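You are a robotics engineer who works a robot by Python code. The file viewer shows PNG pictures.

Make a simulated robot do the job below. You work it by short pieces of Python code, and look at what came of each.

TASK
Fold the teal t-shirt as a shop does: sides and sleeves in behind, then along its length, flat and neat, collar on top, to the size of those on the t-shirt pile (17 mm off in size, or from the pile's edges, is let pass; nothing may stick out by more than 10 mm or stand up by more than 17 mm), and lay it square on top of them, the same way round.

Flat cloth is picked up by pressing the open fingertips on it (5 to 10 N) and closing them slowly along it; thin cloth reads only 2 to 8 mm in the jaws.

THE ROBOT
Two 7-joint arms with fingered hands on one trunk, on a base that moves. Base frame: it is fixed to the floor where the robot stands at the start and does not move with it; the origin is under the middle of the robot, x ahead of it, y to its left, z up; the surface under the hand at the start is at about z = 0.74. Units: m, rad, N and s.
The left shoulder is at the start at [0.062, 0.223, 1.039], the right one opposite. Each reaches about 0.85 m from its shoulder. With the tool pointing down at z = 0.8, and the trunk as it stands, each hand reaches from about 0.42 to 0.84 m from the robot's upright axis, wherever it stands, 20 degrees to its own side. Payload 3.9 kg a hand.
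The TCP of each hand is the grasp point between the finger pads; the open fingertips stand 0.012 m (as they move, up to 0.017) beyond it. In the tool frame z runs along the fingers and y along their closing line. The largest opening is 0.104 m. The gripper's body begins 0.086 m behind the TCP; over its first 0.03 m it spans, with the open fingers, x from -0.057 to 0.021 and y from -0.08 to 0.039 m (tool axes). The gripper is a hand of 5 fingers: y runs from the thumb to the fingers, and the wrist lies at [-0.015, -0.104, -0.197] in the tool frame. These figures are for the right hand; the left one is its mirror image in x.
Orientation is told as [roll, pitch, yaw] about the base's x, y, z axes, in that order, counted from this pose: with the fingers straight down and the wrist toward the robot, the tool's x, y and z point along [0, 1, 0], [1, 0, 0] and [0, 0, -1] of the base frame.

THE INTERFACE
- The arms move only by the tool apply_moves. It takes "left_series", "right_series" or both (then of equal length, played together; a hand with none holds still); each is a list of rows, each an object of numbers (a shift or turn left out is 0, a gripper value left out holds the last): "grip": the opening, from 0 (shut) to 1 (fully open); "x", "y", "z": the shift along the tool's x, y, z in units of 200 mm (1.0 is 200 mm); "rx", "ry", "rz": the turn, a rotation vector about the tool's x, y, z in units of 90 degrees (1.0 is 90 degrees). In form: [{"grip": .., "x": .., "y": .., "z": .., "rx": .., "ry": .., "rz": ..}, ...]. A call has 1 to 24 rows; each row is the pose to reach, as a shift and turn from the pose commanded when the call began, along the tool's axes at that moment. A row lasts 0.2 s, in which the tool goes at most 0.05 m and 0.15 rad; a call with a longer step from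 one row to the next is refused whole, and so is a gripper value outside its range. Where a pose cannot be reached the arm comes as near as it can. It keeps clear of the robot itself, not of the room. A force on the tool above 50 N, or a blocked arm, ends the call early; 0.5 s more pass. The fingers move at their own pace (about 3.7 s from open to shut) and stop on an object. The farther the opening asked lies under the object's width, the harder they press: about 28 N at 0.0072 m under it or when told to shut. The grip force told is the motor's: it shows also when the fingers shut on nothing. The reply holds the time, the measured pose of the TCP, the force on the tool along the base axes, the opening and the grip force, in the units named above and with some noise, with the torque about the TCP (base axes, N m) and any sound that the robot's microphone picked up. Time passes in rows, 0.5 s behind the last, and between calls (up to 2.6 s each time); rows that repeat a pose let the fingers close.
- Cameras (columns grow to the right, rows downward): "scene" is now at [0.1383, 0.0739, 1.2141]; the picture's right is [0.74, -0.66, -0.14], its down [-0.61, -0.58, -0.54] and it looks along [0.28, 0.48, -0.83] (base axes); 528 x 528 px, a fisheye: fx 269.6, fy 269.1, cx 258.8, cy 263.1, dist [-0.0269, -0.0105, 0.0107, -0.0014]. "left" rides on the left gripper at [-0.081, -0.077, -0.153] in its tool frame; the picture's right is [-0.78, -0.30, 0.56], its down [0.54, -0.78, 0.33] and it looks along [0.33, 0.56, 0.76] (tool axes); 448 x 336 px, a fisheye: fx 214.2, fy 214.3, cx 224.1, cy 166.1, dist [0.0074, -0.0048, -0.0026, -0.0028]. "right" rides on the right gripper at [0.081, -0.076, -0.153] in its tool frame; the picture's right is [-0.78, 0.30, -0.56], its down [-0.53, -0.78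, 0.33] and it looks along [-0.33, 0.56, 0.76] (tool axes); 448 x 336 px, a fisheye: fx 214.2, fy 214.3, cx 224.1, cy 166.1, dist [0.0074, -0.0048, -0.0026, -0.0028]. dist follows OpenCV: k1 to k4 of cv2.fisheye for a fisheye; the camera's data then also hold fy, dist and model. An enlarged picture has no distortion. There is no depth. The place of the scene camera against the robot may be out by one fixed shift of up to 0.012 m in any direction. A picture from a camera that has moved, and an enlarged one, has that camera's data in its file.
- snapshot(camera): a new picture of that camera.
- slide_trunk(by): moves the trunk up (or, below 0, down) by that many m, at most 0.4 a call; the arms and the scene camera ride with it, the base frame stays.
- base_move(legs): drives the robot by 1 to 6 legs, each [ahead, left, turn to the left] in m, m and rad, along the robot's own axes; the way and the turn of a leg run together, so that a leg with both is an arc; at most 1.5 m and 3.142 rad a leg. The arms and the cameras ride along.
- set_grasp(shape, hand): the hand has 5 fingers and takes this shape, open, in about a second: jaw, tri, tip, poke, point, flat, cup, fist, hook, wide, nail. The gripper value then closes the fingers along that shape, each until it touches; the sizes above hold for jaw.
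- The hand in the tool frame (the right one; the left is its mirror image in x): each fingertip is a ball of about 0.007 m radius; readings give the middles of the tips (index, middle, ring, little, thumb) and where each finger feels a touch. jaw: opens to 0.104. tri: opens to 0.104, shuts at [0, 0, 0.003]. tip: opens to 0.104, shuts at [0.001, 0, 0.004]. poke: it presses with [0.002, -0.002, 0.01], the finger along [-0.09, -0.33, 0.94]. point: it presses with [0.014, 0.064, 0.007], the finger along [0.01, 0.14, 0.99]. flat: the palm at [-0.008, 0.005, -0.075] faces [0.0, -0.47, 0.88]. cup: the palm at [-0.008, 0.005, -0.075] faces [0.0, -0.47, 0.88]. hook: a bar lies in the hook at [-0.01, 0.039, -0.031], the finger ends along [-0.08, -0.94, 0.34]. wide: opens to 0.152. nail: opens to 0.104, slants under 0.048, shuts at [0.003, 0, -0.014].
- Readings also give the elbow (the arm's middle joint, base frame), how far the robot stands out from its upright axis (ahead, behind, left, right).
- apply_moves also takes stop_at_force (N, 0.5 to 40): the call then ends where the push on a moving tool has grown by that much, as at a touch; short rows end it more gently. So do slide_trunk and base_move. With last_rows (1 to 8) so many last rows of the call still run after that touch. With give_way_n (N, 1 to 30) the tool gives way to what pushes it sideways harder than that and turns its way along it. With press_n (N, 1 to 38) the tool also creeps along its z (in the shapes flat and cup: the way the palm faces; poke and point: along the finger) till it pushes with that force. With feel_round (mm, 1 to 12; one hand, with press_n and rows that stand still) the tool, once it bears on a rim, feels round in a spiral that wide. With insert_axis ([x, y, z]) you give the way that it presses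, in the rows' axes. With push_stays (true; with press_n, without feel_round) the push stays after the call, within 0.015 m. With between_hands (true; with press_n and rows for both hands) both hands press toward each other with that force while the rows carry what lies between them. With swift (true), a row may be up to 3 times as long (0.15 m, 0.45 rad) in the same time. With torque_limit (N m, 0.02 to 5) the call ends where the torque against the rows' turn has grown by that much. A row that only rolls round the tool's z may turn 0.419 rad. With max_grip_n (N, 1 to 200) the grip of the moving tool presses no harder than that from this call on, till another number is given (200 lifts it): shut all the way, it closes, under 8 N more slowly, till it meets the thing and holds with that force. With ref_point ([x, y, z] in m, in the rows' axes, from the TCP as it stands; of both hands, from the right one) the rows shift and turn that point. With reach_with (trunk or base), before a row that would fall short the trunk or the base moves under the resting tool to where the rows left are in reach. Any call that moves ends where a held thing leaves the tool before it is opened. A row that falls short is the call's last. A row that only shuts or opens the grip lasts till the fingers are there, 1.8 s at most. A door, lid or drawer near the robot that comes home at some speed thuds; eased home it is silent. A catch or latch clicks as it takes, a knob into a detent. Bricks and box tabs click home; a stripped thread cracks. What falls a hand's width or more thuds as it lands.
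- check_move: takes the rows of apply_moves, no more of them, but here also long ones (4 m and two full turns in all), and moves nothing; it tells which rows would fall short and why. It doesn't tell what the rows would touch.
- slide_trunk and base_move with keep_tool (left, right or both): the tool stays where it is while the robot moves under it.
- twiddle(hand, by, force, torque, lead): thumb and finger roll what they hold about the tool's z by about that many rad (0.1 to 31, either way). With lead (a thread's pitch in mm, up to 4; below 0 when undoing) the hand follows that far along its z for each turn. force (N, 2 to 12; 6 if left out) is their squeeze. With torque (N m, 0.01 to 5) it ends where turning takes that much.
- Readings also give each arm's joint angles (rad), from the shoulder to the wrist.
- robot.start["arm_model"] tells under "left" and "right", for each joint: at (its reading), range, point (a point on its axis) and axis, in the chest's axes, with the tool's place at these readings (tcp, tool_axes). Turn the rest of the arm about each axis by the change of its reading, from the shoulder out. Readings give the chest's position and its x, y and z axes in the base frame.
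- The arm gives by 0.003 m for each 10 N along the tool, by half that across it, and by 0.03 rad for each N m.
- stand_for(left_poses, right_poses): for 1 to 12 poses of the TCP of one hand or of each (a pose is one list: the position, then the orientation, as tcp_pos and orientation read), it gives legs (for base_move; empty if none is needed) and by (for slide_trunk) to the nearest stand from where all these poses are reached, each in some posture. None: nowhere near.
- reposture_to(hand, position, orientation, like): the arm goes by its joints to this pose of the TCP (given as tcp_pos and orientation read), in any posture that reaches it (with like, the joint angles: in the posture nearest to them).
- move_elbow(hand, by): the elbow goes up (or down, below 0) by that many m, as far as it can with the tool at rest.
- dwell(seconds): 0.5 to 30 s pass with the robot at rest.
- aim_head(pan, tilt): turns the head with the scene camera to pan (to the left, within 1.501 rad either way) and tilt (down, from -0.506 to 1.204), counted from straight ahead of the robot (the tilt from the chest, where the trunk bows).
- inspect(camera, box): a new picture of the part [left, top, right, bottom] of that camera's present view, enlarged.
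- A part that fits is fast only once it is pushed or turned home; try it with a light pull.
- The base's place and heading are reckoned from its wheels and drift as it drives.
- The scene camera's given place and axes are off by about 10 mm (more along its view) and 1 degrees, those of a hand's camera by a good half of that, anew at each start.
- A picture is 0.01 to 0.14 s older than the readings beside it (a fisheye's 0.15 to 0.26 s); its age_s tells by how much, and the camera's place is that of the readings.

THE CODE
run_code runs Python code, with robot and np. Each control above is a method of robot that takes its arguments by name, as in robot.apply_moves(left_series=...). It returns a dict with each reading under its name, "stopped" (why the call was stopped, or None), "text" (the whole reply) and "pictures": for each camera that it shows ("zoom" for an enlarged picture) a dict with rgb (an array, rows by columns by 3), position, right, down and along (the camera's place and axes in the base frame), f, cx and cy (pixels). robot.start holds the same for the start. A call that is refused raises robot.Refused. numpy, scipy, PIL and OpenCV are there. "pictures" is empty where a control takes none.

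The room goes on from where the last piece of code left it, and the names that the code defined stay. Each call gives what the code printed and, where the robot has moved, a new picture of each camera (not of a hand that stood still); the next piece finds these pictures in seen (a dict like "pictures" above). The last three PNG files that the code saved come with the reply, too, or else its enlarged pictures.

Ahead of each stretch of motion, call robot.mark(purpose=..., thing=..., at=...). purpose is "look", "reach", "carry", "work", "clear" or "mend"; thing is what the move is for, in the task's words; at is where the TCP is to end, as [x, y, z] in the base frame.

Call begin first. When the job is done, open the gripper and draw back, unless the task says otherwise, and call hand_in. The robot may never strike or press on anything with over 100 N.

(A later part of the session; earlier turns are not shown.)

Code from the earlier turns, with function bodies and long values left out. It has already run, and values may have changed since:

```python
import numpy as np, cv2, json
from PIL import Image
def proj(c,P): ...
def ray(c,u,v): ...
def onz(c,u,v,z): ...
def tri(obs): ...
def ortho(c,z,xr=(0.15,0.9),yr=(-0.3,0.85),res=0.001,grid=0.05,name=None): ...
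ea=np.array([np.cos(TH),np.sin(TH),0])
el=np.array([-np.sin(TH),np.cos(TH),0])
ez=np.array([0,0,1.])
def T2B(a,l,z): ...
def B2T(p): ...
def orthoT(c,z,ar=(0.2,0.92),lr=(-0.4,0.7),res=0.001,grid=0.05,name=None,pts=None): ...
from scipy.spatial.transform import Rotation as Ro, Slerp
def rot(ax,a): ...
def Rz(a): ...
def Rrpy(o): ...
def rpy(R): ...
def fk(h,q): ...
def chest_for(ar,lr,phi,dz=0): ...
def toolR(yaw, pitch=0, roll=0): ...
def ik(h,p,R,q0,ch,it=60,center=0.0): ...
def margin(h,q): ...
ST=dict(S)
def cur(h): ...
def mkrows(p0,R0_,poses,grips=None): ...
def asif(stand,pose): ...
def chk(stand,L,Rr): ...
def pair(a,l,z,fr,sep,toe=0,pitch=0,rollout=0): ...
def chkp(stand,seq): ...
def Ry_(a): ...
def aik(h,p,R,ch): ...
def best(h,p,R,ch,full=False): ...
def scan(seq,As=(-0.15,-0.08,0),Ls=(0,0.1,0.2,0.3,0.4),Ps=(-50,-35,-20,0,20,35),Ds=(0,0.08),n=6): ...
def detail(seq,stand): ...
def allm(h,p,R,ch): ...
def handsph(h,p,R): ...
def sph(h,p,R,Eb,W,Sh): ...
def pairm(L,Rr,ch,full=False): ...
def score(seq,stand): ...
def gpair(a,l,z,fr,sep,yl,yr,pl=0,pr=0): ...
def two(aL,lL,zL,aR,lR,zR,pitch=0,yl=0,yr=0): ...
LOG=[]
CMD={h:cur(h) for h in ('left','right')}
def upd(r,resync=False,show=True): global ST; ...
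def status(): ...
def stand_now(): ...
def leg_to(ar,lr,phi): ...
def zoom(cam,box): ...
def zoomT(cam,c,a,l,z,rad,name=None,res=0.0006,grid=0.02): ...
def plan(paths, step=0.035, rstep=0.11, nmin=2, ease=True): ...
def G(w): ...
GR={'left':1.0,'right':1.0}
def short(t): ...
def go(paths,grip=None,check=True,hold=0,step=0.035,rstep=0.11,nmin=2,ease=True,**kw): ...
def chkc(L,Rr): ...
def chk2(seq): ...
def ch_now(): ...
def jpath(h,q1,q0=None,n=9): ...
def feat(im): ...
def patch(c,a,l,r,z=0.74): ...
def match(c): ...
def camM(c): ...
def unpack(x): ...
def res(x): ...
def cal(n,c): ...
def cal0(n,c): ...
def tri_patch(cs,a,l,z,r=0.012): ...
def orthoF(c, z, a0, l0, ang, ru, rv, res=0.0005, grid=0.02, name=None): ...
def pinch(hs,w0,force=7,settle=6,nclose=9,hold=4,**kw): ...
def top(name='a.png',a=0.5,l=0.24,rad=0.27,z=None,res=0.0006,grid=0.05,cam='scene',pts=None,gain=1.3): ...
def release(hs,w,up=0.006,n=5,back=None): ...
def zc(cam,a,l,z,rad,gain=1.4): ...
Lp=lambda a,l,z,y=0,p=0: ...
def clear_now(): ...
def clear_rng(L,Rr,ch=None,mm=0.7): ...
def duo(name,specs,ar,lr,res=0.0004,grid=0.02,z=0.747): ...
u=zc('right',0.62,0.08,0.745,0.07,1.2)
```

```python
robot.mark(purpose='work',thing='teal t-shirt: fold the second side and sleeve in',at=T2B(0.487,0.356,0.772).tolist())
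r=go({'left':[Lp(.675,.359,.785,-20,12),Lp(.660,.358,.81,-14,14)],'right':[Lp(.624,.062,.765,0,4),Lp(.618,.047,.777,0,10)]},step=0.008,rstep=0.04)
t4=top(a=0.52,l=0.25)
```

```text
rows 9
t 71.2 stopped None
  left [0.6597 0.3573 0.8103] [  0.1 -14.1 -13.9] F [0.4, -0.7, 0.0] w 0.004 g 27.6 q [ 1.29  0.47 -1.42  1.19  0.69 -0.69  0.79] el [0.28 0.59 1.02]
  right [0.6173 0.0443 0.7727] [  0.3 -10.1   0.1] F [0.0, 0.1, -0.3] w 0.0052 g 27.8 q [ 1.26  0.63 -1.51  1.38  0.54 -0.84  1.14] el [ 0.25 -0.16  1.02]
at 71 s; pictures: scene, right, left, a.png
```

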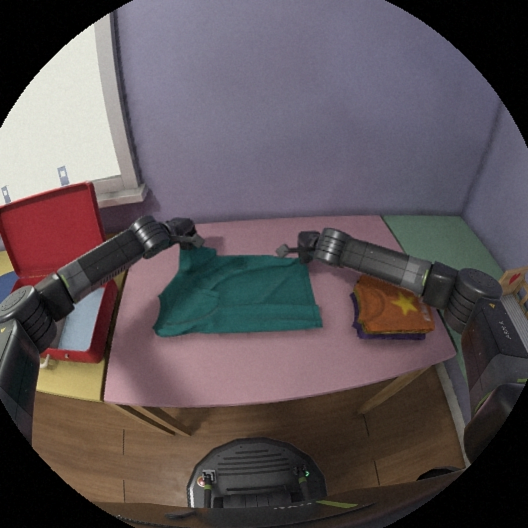

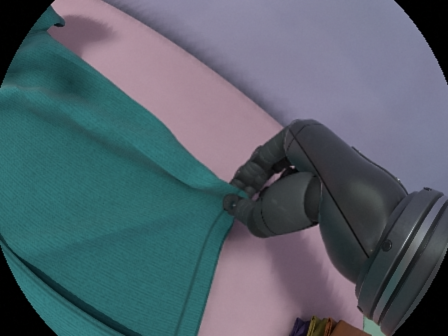

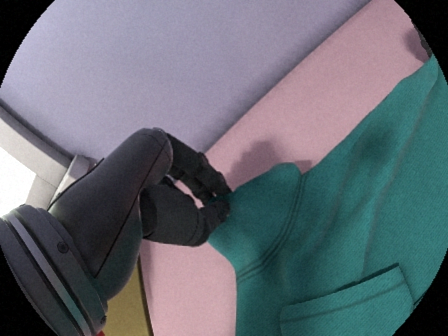

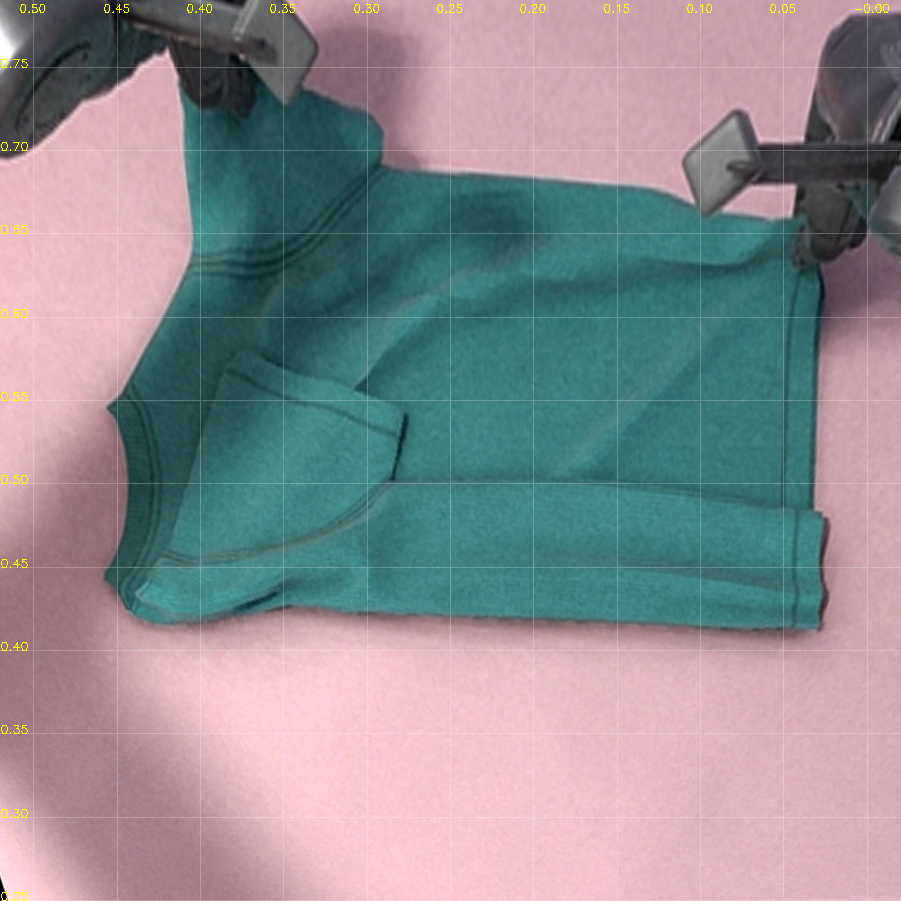

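```python
r=go({'left':[Lp(.628,.357,.836,-8,16),Lp(.587,.357,.843,0,20),Lp(.540,.357,.82,7,24),Lp(.500,.357,.777,12,27)],
      'right':[Lp(.603,.045,.785,0,15),Lp(.586,.045,.787,0,20),Lp(.567,.045,.779,0,26),Lp(.551,.045,.767,0,30)]},step=0.012,rstep=0.04)
t4=top(a=0.52,l=0.25)
```

```text
rows 19
t 76.2 stopped None
  left [0.5001 0.3569 0.7776] [  0.  -26.7  11.9] F [0.5, -0.5, 0.6] w 0.0028 g 27.8 q [ 0.96  0.57 -1.45  1.86 -0.18 -1.46  1.61] el [0.22 0.62 0.94]
  right [0.5505 0.0444 0.7678] [  0.2 -29.9   0.1] F [-0.8, -0.7, -0.1] w 0.0004 g 27.9 q [ 0.97  0.79 -1.44  1.75 -0.22 -0.95  1.62] el [ 0.19 -0.21  0.98]
at 76 s; pictures: scene, right, left, a.png
```

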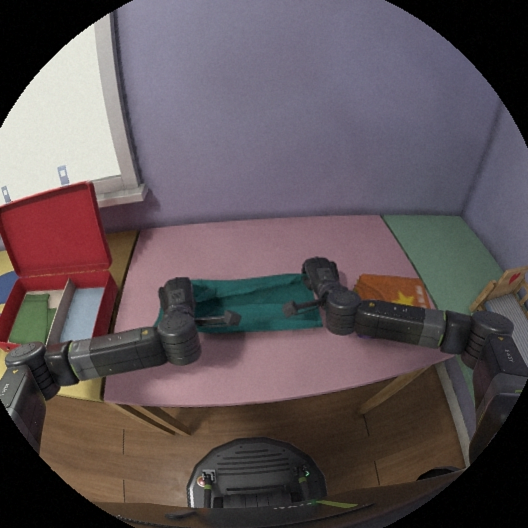

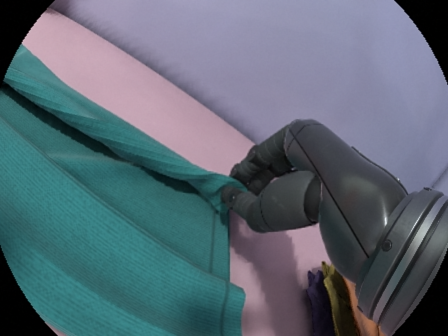

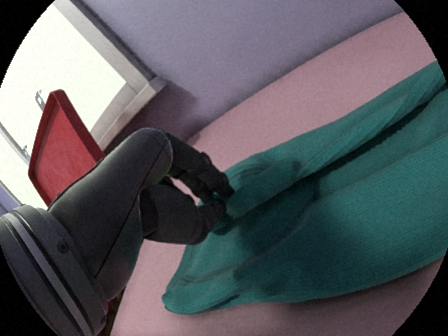

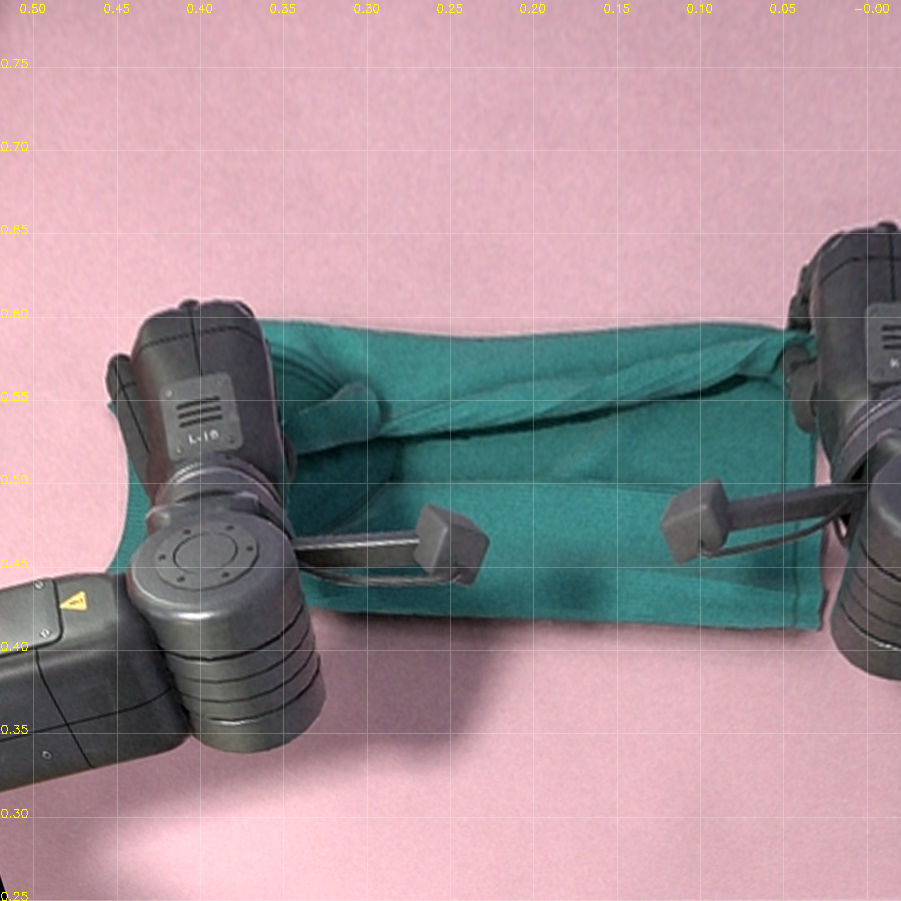

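```python
def gz(cam,box,g=1.3,s=640): return cv2.resize(np.clip(zoom(cam,box)['rgb']*g,0,255).astype(np.uint8),(s,s),interpolation=cv2.INTER_CUBIC)
Image.fromarray(np.hstack([gz('right',[170,140,270,240]),gz('right',[0,20,250,270])])).save('a.png')
Image.fromarray(np.hstack([gz('left',[180,110,340,270],1.6),gz('scene',[185,250,325,390])])).save('b.png')
print(ST['right_fingertips'],ST['left_fingertips'])
```

```text
[[0.0056, 0.0135, 0.006], [-0.0117, 0.0024, 0.0018], [-0.0268, 0.003, 0.0002], [-0.0428, 0.0041, -0.0119], [0.0062, 0.0019, -0.001]] [[-0.0097, 0.0098, 0.0044], [0.0112, 0.0125, 0.0059], [0.0288, 0.0054, -0.0007], [0.0418, 0.0077, -0.0123], [0.002, 0.0031, -0.0008]]
at 77 s; pictures: a.png, b.png
```

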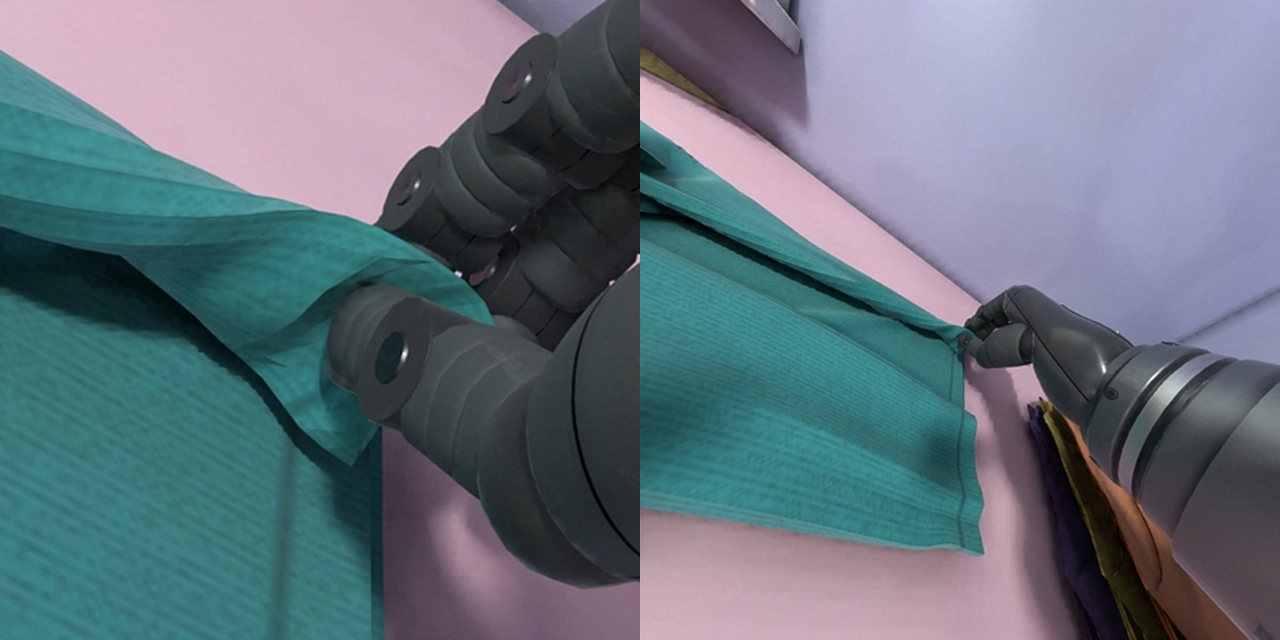

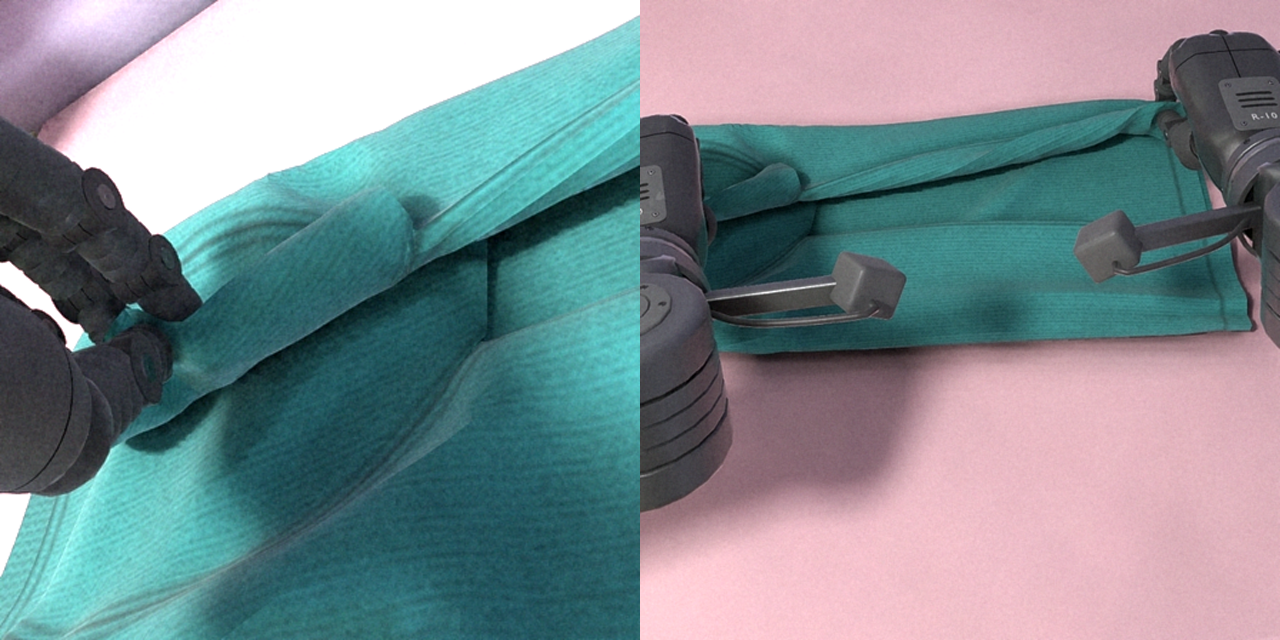

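```python
def rows_go(P,grips=None,**kw):
    r=robot.apply_moves(**{h+'_series':mkrows(*CMD[h],P[h],None if grips is None else grips[h]) for h in P},**kw)
    for h in P:
        CMD[h]=P[h][-1]
        if grips is not None: GR[h]=grips[h][-1]
    upd(r); return r
def lin(h,pose,n):
    p,R=CMD[h]; sl=Slerp([0,1],Ro.from_matrix(np.array([R,pose[1]])))
    return [(p+(pose[0]-p)*(i+1)/n,sl((i+1)/n).as_matrix()) for i in range(n)]
robot.mark(purpose='clear',thing='teal t-shirt, second side',at=T2B(0.48,0.357,0.78).tolist())
n=8; g=[G(0.032)*min(1,(i+1)/6) for i in range(n)]
r=rows_go({'left':lin('left',Lp(.480,.357,.779,12,12),n),'right':lin('right',Lp(.533,.047,.769,0,10),n)},{'left':g,'right':g})
t4=top(a=0.52,l=0.25)
```

```text
t 79.4 stopped None
  left [0.4798 0.3569 0.779 ] [  0.1 -12.1  11.8] F [0.1, -0.3, 0.1] w 0.0312 g 0.0 q [ 1.01  0.59 -1.37  1.9   0.16 -1.49  1.49] el [0.22 0.62 0.96]
  right [0.5325 0.0462 0.7682] [ 0.2 -9.9  0.1] F [-0.2, -0.7, -0.6] w 0.0308 g 0.1 q [ 1.17  0.78 -1.5   1.74  0.38 -1.01  1.31] el [ 0.22 -0.2   1.01]
at 79 s; pictures: scene, right, left, a.png
```

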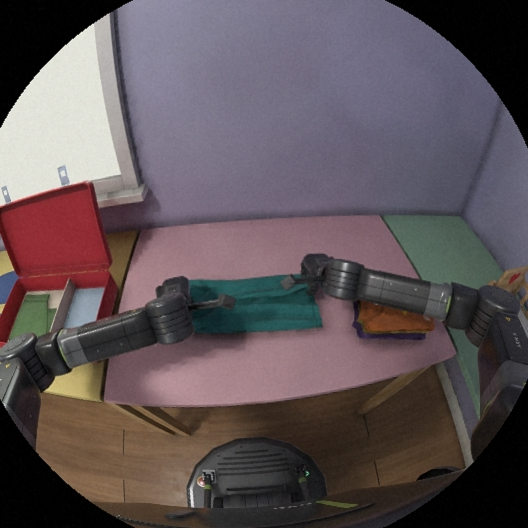

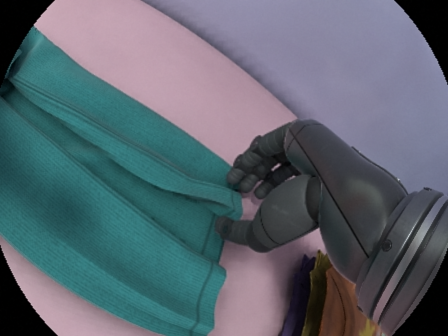

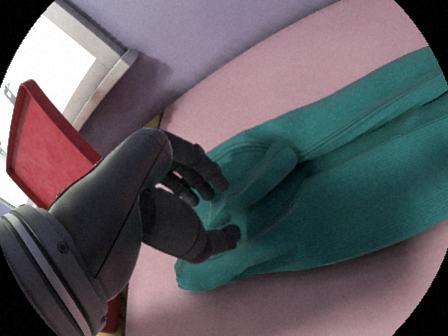

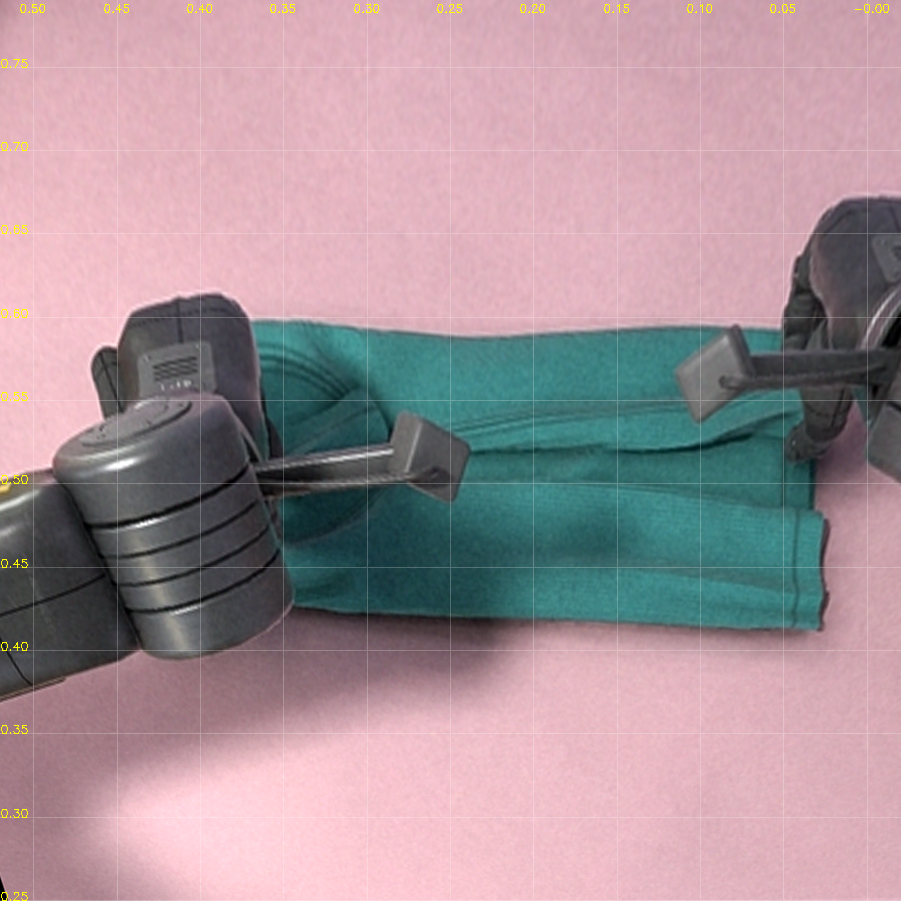

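```python
Image.fromarray(np.hstack([gz('right',[160,140,280,260]),gz('right',[0,20,250,270])])).save('a.png')
Image.fromarray(np.hstack([gz('left',[170,110,340,280],1.7),gz('left',[200,30,448,278],1.5)])).save('b.png')
```

```text
at 79 s; pictures: a.png, b.png
```

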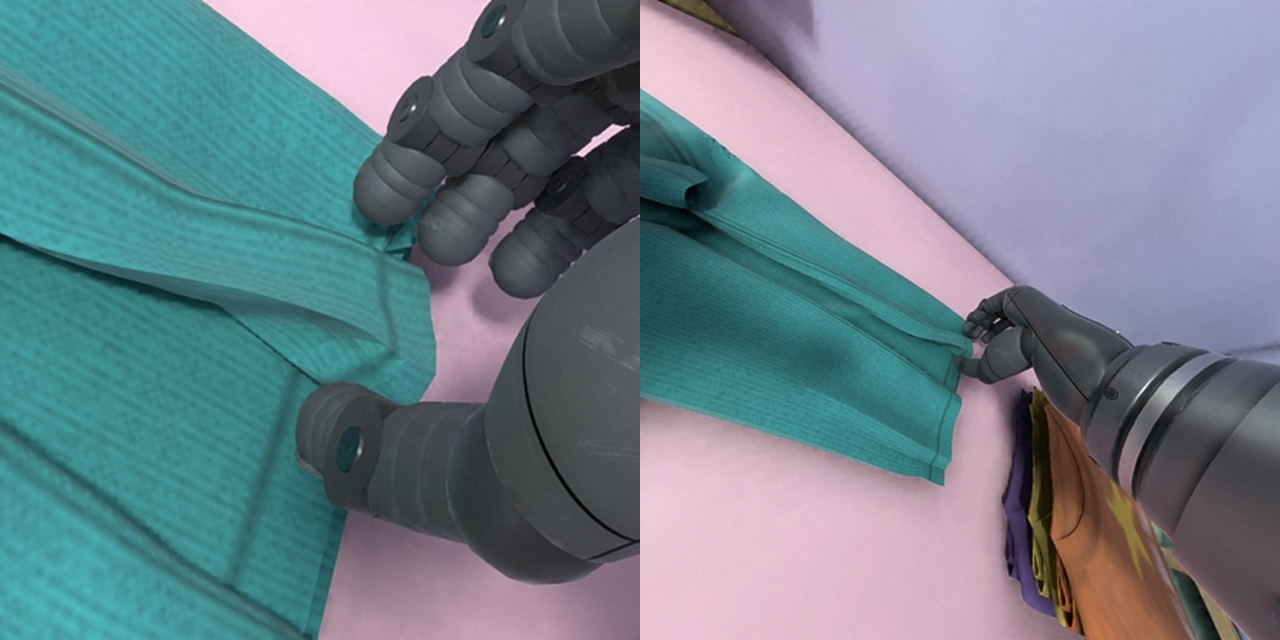

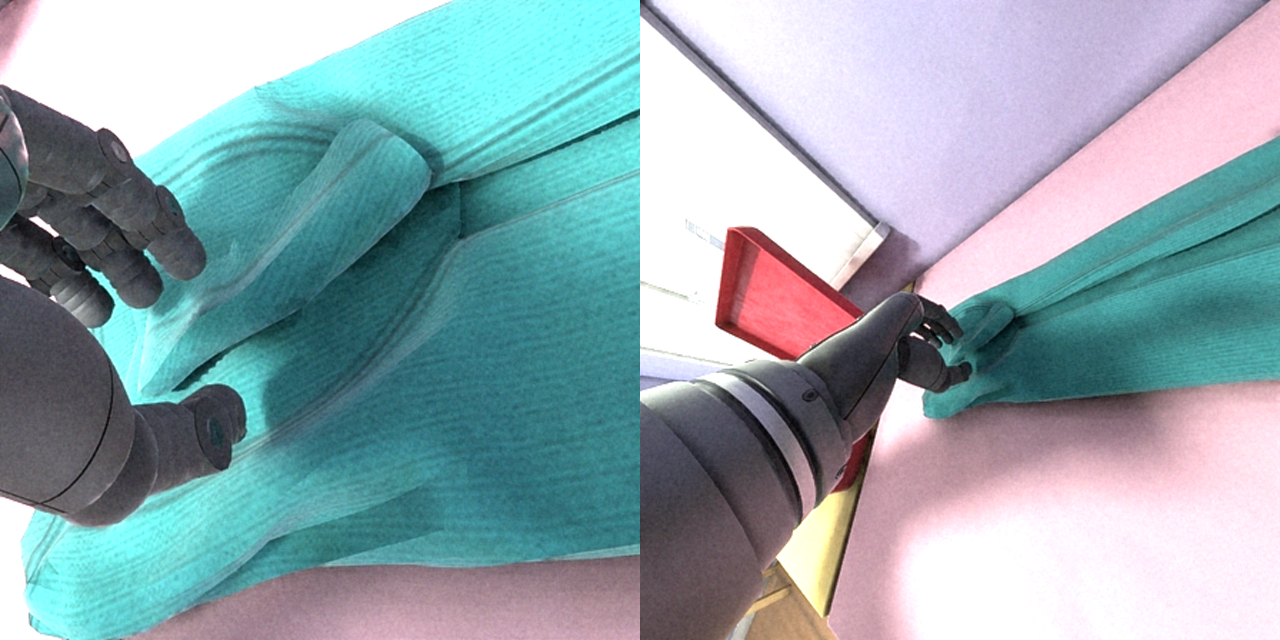

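```python
duo('a.png',[('right',1.3),('scene',1.3)],(0.46,0.62),(0.0,0.26),0.0004,z=0.75)
duo('b.png',[('left',1.7),('scene',1.3)],(0.40,0.62),(0.2,0.46),0.0004,z=0.755)
for h in('left','right'): print(B2T(cal(h,robot.snapshot(camera=h)['pictures'][h])['position']))
```

```text
[0.39316334 0.25464747 0.91476271]
[0.42417894 0.1322533  0.90231189]
at 79 s; pictures: a.png, b.png
```

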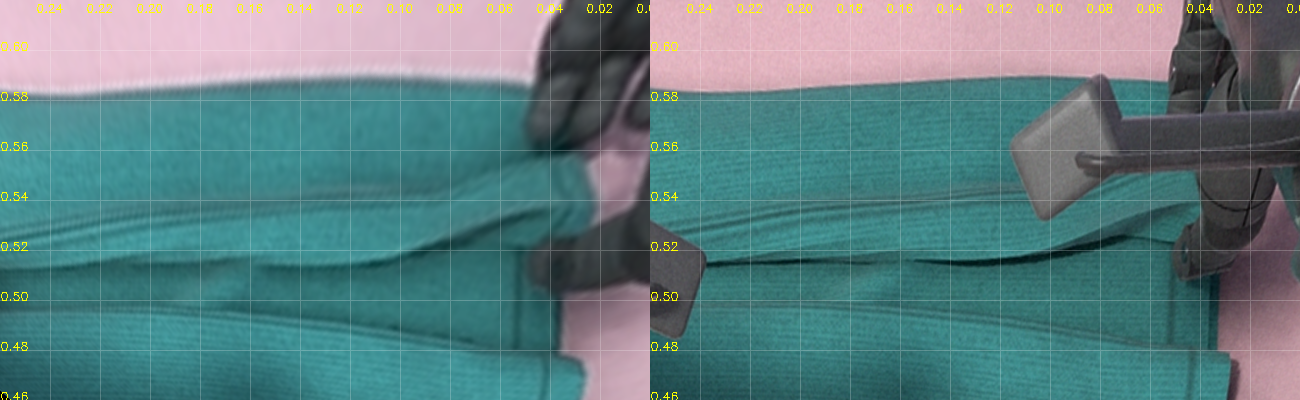

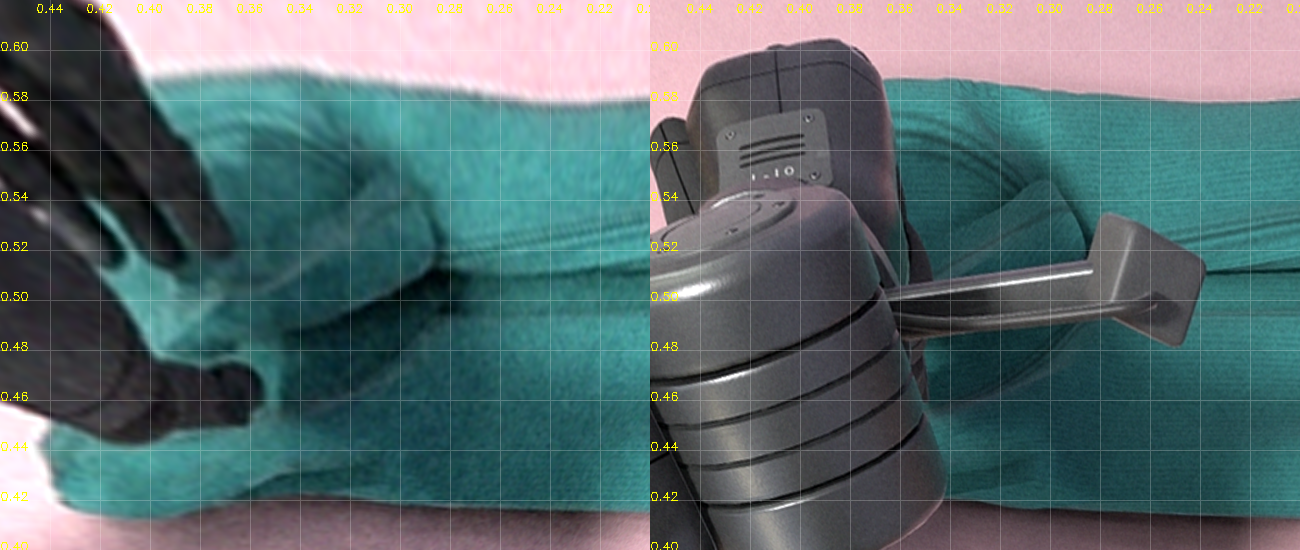

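```python
robot.mark(purpose='work',thing='teal t-shirt: stroke the second side flat',at=T2B(0.46,0.31,0.78).tolist())
Ls=[Lp(.50,.345,.805,8,0),Lp(.543,.326,.795,5,-12),Lp(.540,.324,.781,5,-14)]
Rs=[Lp(.537,.06,.778,6,0),Lp(.541,.092,.778,14,-12),Lp(.538,.096,.772,14,-14)]
print([clear_rng(a,b) for a,b in zip(Ls,Rs)])
r=go({'left':Ls,'right':Rs},step=0.016,rstep=0.1)
print(clear_now())
Image.fromarray(np.hstack([gz('left',[150,100,330,280],1.6),gz('right',[120,100,300,280])])).save('a.png')
```

```text
['m 0.75 0.89 clear 0.056..0.056', 'm 0.81 0.96 clear 0.018..0.018', 'm 0.80 0.93 clear 0.010..0.010']
rows 9
t 81.6 stopped None
  left [0.5403 0.3239 0.7808] [ 0. 14.  5.] F [0.3, 0.8, -0.4] w 0.0312 g 0.0 q [ 1.19  0.36 -1.24  1.34  0.79 -1.39  1.  ] el [0.28 0.56 1.  ]
  right [0.5377 0.0953 0.7717] [ 0.2 14.1 14.4] F [0.4, 0.0, -0.5] w 0.0308 g 0.1 q [ 1.36  0.55 -1.55  1.38  1.1  -1.08  0.68] el [ 0.28 -0.14  1.05]
0.0111546404289877
at 82 s; pictures: scene, right, left, a.png
```

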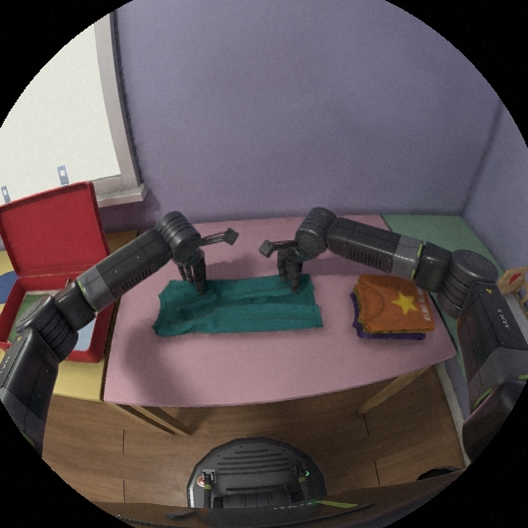

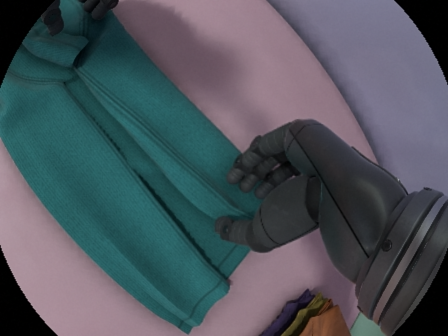

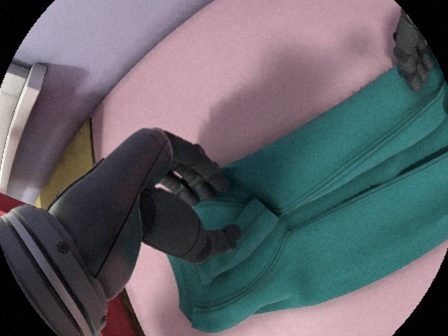

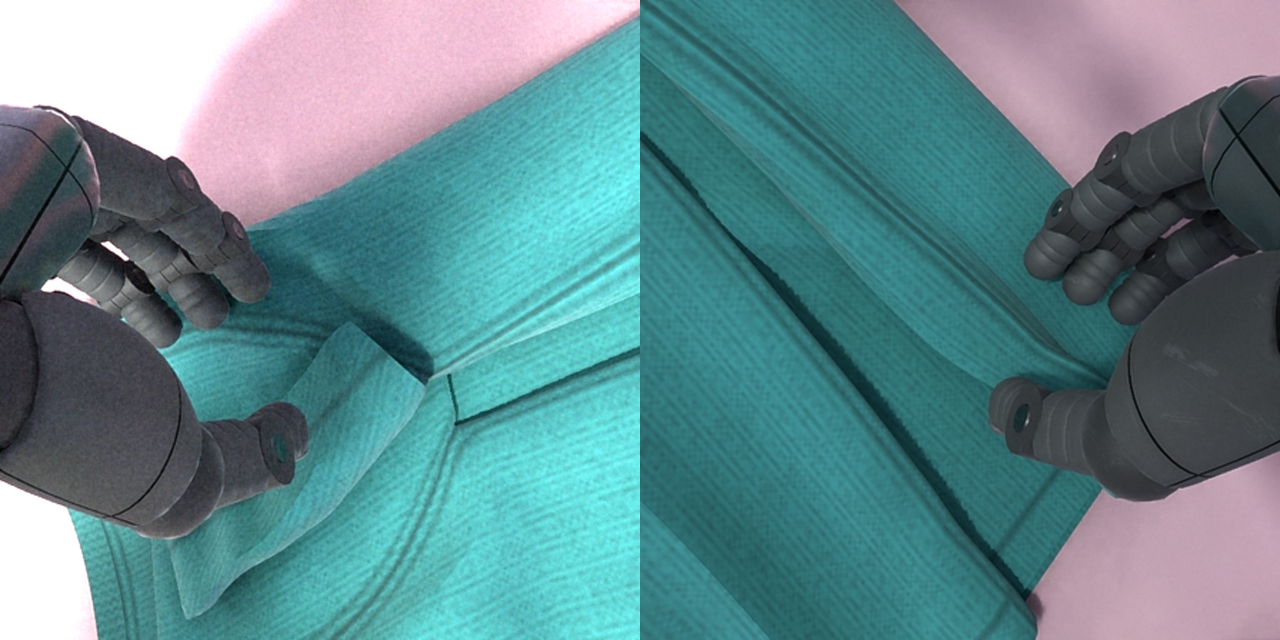

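```python
def ce(im):
    g=cv2.cvtColor(im,cv2.COLOR_RGB2LAB); g[...,0]=cv2.createCLAHE(2.5,(3,3)).apply(cv2.GaussianBlur(g[...,0],(0,0),1.0)); return cv2.cvtColor(g,cv2.COLOR_LAB2RGB)
Image.fromarray(np.hstack([ce(gz('left',[225,175,305,255],1.6)),ce(gz('right',[170,150,250,230]))])).save('a.png')
Image.fromarray(np.hstack([ce(gz('right',[10,10,130,130],1.4)),ce(gz('left',[330,60,448,178],1.4))])).save('b.png')
Image.fromarray(np.hstack([ce(gz('scene',[148,262,236,350],1.4)),ce(gz('scene',[245,258,333,346],1.4))])).save('c.png')
```

```text
at 82 s; pictures: a.png, b.png, c.png
```

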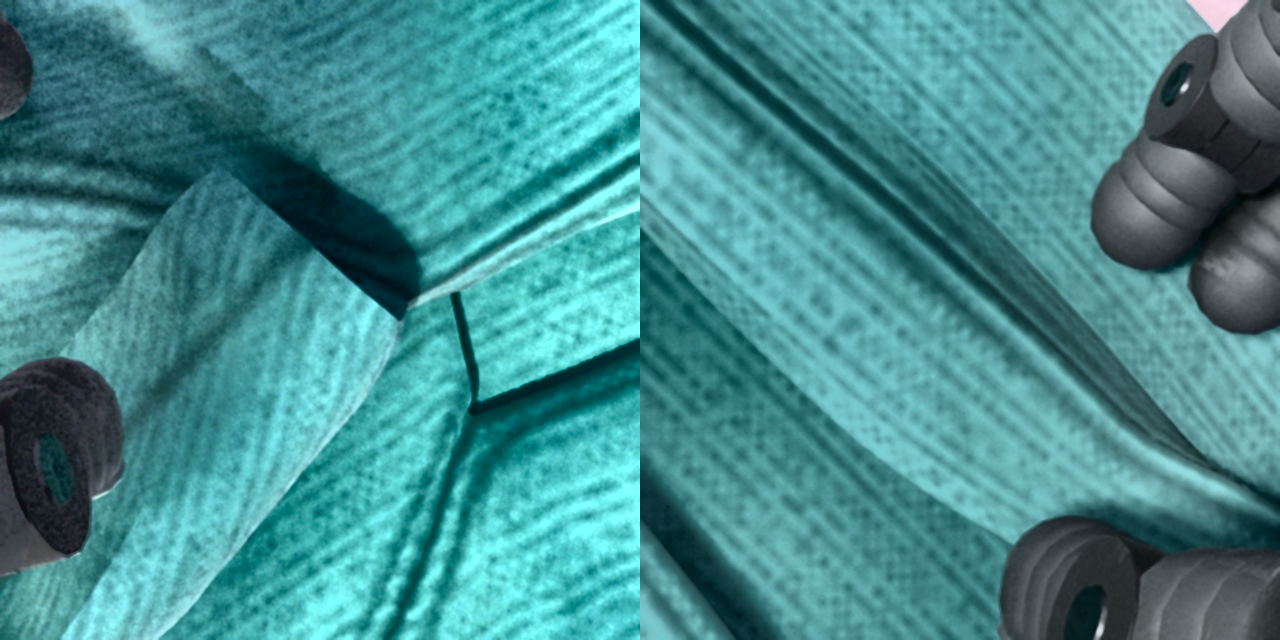

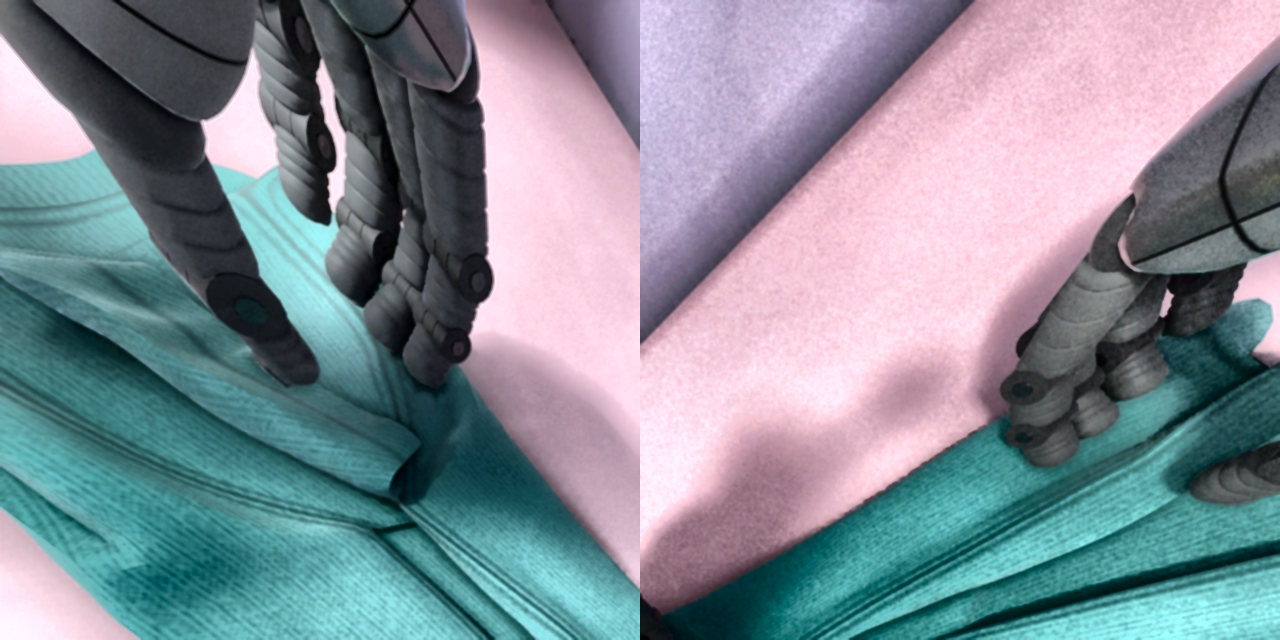

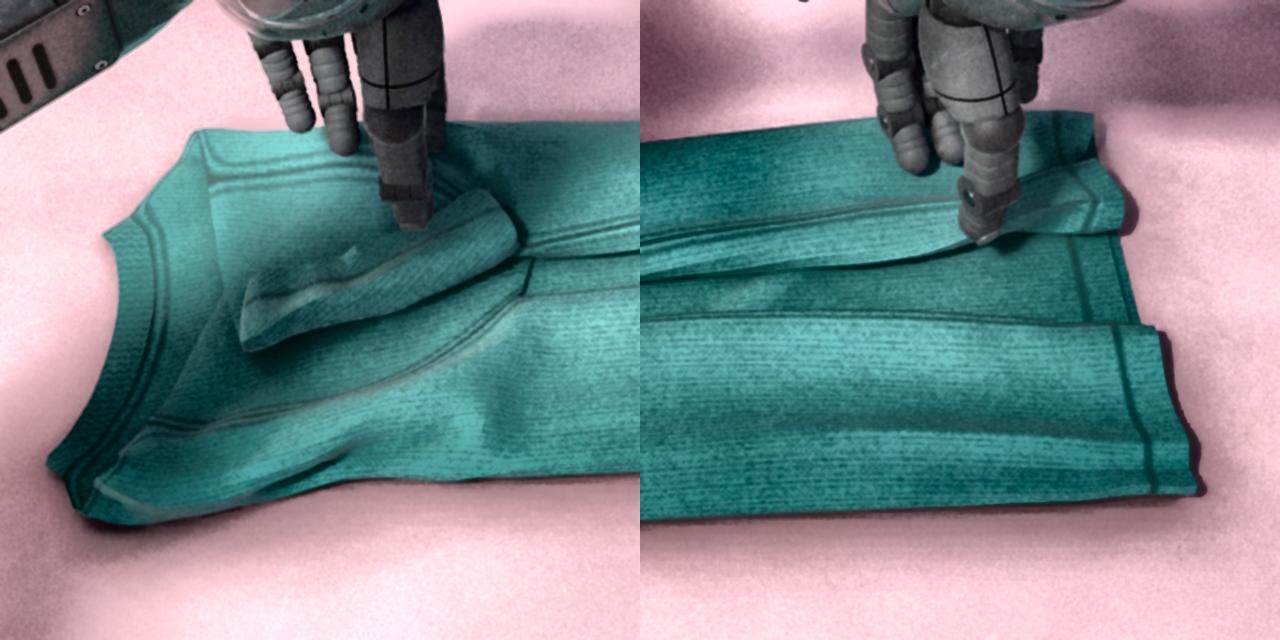

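```python
r=go({'left':[Lp(.515,.326,.779,5,-14),Lp(.450,.328,.780,5,-14)],'right':[Lp(.525,.095,.769,14,-14),Lp(.483,.092,.769,14,-14)]},step=0.01)
Image.fromarray(np.hstack([ce(gz('left',[150,100,330,280],1.6)),ce(gz('right',[120,100,300,280]))])).save('a.png')
t4=top('b.png',a=0.52,l=0.25)
```

```text
rows 12
t 84.4 stopped None
  left [0.45   0.3278 0.7801] [-0.1 13.9  5. ] F [0.4, 0.5, -0.3] w 0.0312 g 0.0 q [ 1.1   0.52 -1.26  1.75  0.73 -1.52  1.21] el [0.25 0.6  0.98]
  right [0.4825 0.091  0.7683] [ 0.1 14.  14.3] F [0.2, 0.2, -0.4] w 0.0308 g 0.1 q [ 1.33  0.67 -1.56  1.64  1.01 -1.12  0.83] el [ 0.25 -0.17  1.04]
at 84 s; pictures: scene, right, left, a.png, b.png
```

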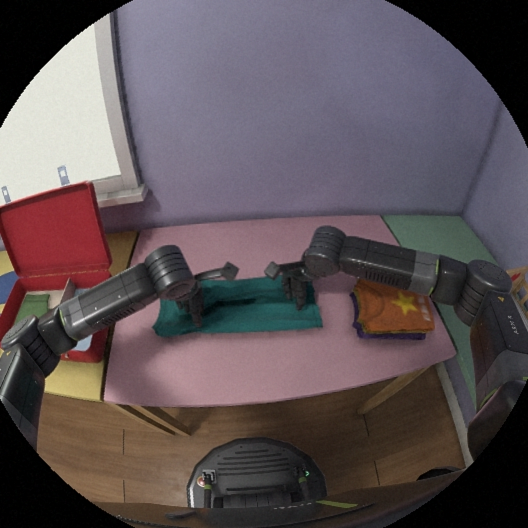

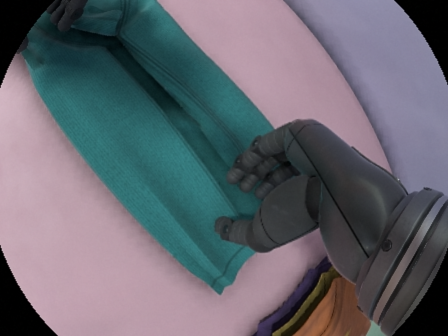

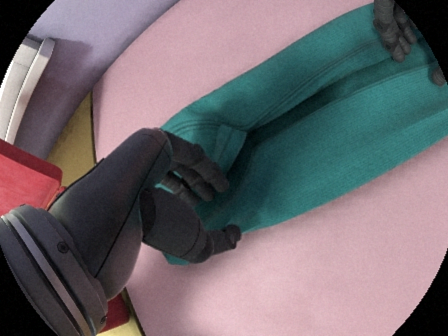

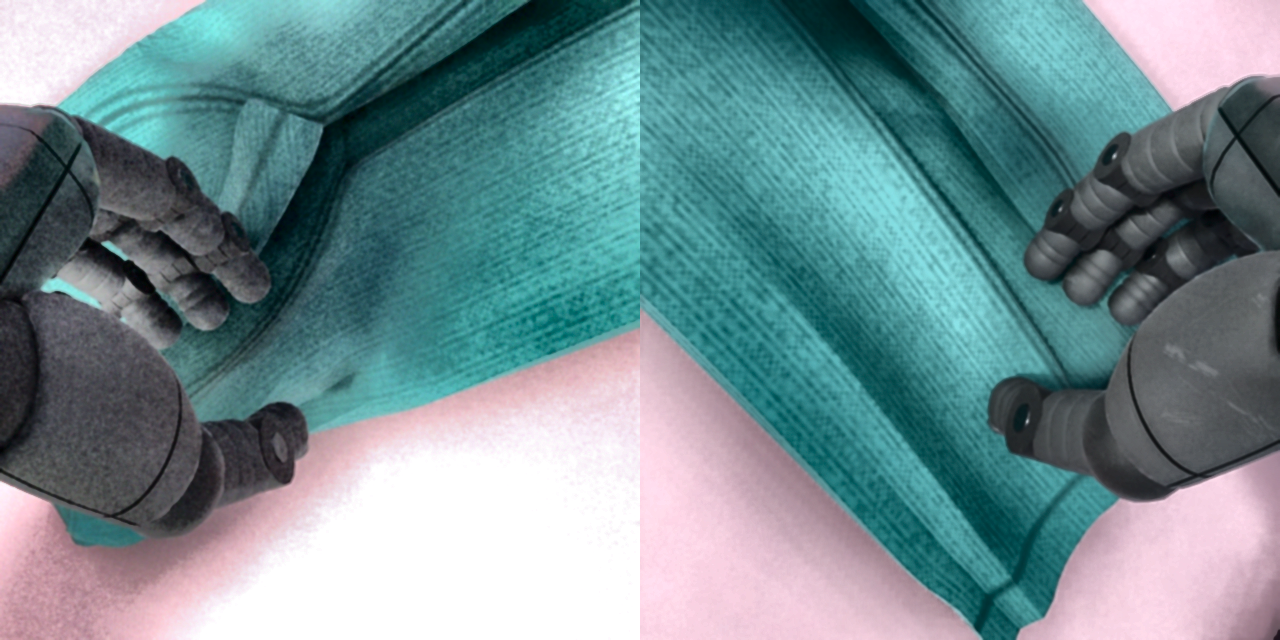

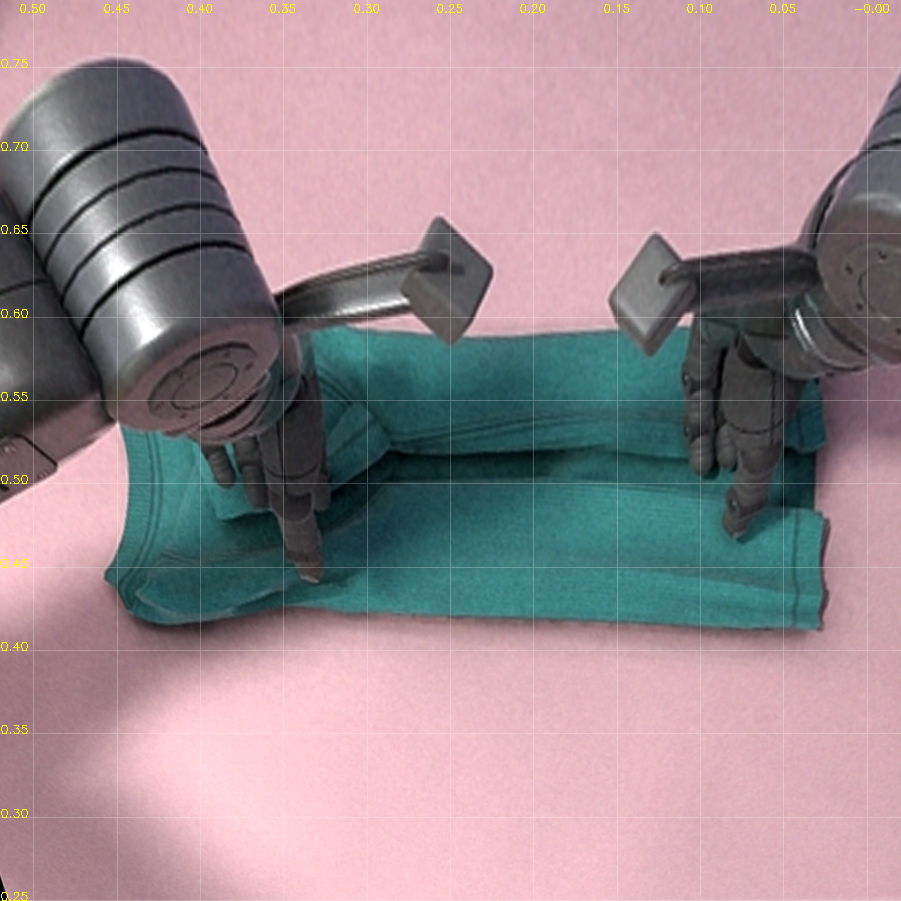

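```python
print([(i,list(r['pictures'])) for i,r in enumerate(LOG)][-4:])
def pv(i,cam): return cal(cam,LOG[i]['pictures'][cam])
def gray(c,sig=3):
    g=np.log(c['rgb'].astype(np.float32).mean(2)+10); return g
def sweep(views,ar,lr,zs=np.arange(0.736,0.80,0.001),res=0.001,win=15):
    xs=np.arange(ar[1],ar[0],-res); ys=np.arange(lr[1],lr[0],-res); X,Y=np.meshgrid(xs,ys,indexing='ij'); B=X[...,None]*ea+Y[...,None]*el
    gs=[gray(c) for c in views]; ms=[]
    for c in views:
        f=c['rgb'].astype(np.float32); sat=(f.max(2)-f.min(2))/(f.max(2)+5); ms.append(cv2.erode((sat>0.2).astype(np.float32),np.ones((3,3))))
    C=[]
    for z in zs:
        I=[];M=[]
        for c,g,m in zip(views,gs,ms):
            uv=proj(c,B+z*ez).astype(np.float32); w=cv2.remap(g,uv[...,0],uv[...,1],cv2.INTER_LINEAR)
            w=cv2.GaussianBlur(w,(0,0),0.8)-cv2.GaussianBlur(w,(0,0),3.5); I.append(w)
            M.append(cv2.erode(cv2.remap(m,uv[...,0],uv[...,1],cv2.INTER_NEAREST),np.ones((7,7))))
        num=0;den=1e-3
        bl=lambda x:cv2.GaussianBlur(x,(0,0),win/3)
        for i in range(len(I)):
            for j in range(i):
                m=M[i]*M[j]; w=bl(m); num=num+w*bl(I[i]*I[j]*m)/np.sqrt(bl(I[i]**2*m)*bl(I[j]**2*m)+1e-12); den=den+w
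        C.append(num/(den+0.2))
    C=np.array(C); return zs[C.argmax(0)],C.max(0),xs,ys
def showH(H,Cf,xs,ys,name,thr=0.3,z0=0.741,mx=0.04,sc=2):
    im=cv2.applyColorMap(np.clip((H-z0)/mx*255,0,255).astype(np.uint8),cv2.COLORMAP_TURBO)[...,::-1].copy(); im[Cf<thr]=40
    im=cv2.resize(im,None,fx=sc,fy=sc,interpolation=cv2.INTER_NEAREST)
    for i in range(10,len(xs),20):
        for j in range(10,len(ys),20):
            if Cf[i,j]>thr: cv2.putText(im,'%d'%round((H[i,j]-z0)*1000),(j*sc-8,i*sc+4),0,0.42,(255,255,255),1)
        cv2.putText(im,'%.2f'%xs[i],(0,i*sc-8),0,0.35,(255,255,0),1)
    for j in range(10,len(ys),40): cv2.putText(im,'%.2f'%ys[j],(j*sc-12,9),0,0.35,(255,255,0),1)
    Image.fromarray(im).save(name)
V=[pv(-1,'left'),pv(-2,'left'),pv(-1,'right'),pv(-2,'right'),t4]
H,Cf,xs,ys=sweep(V,(0.39,0.62),(0.0,0.48)); showH(H,Cf,xs,ys,'a.png')
```

```text
[(23, []), (24, []), (25, []), (26, [])]
Traceback (most recent call last):
  File "code51", line 33, in <module>
    V=[pv(-1,'left'),pv(-2,'left'),pv(-1,'right'),pv(-2,'right'),t4]
       ~~^^^^^^^^^^^
  File "code51", line 2, in pv
    def pv(i,cam): return cal(cam,LOG[i]['pictures'][cam])
                                  ~~~~~~~~~~~~~~~~~~^^^^^
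KeyError: 'left'
at 84 s; pictures: none, as the robot has not moved
```

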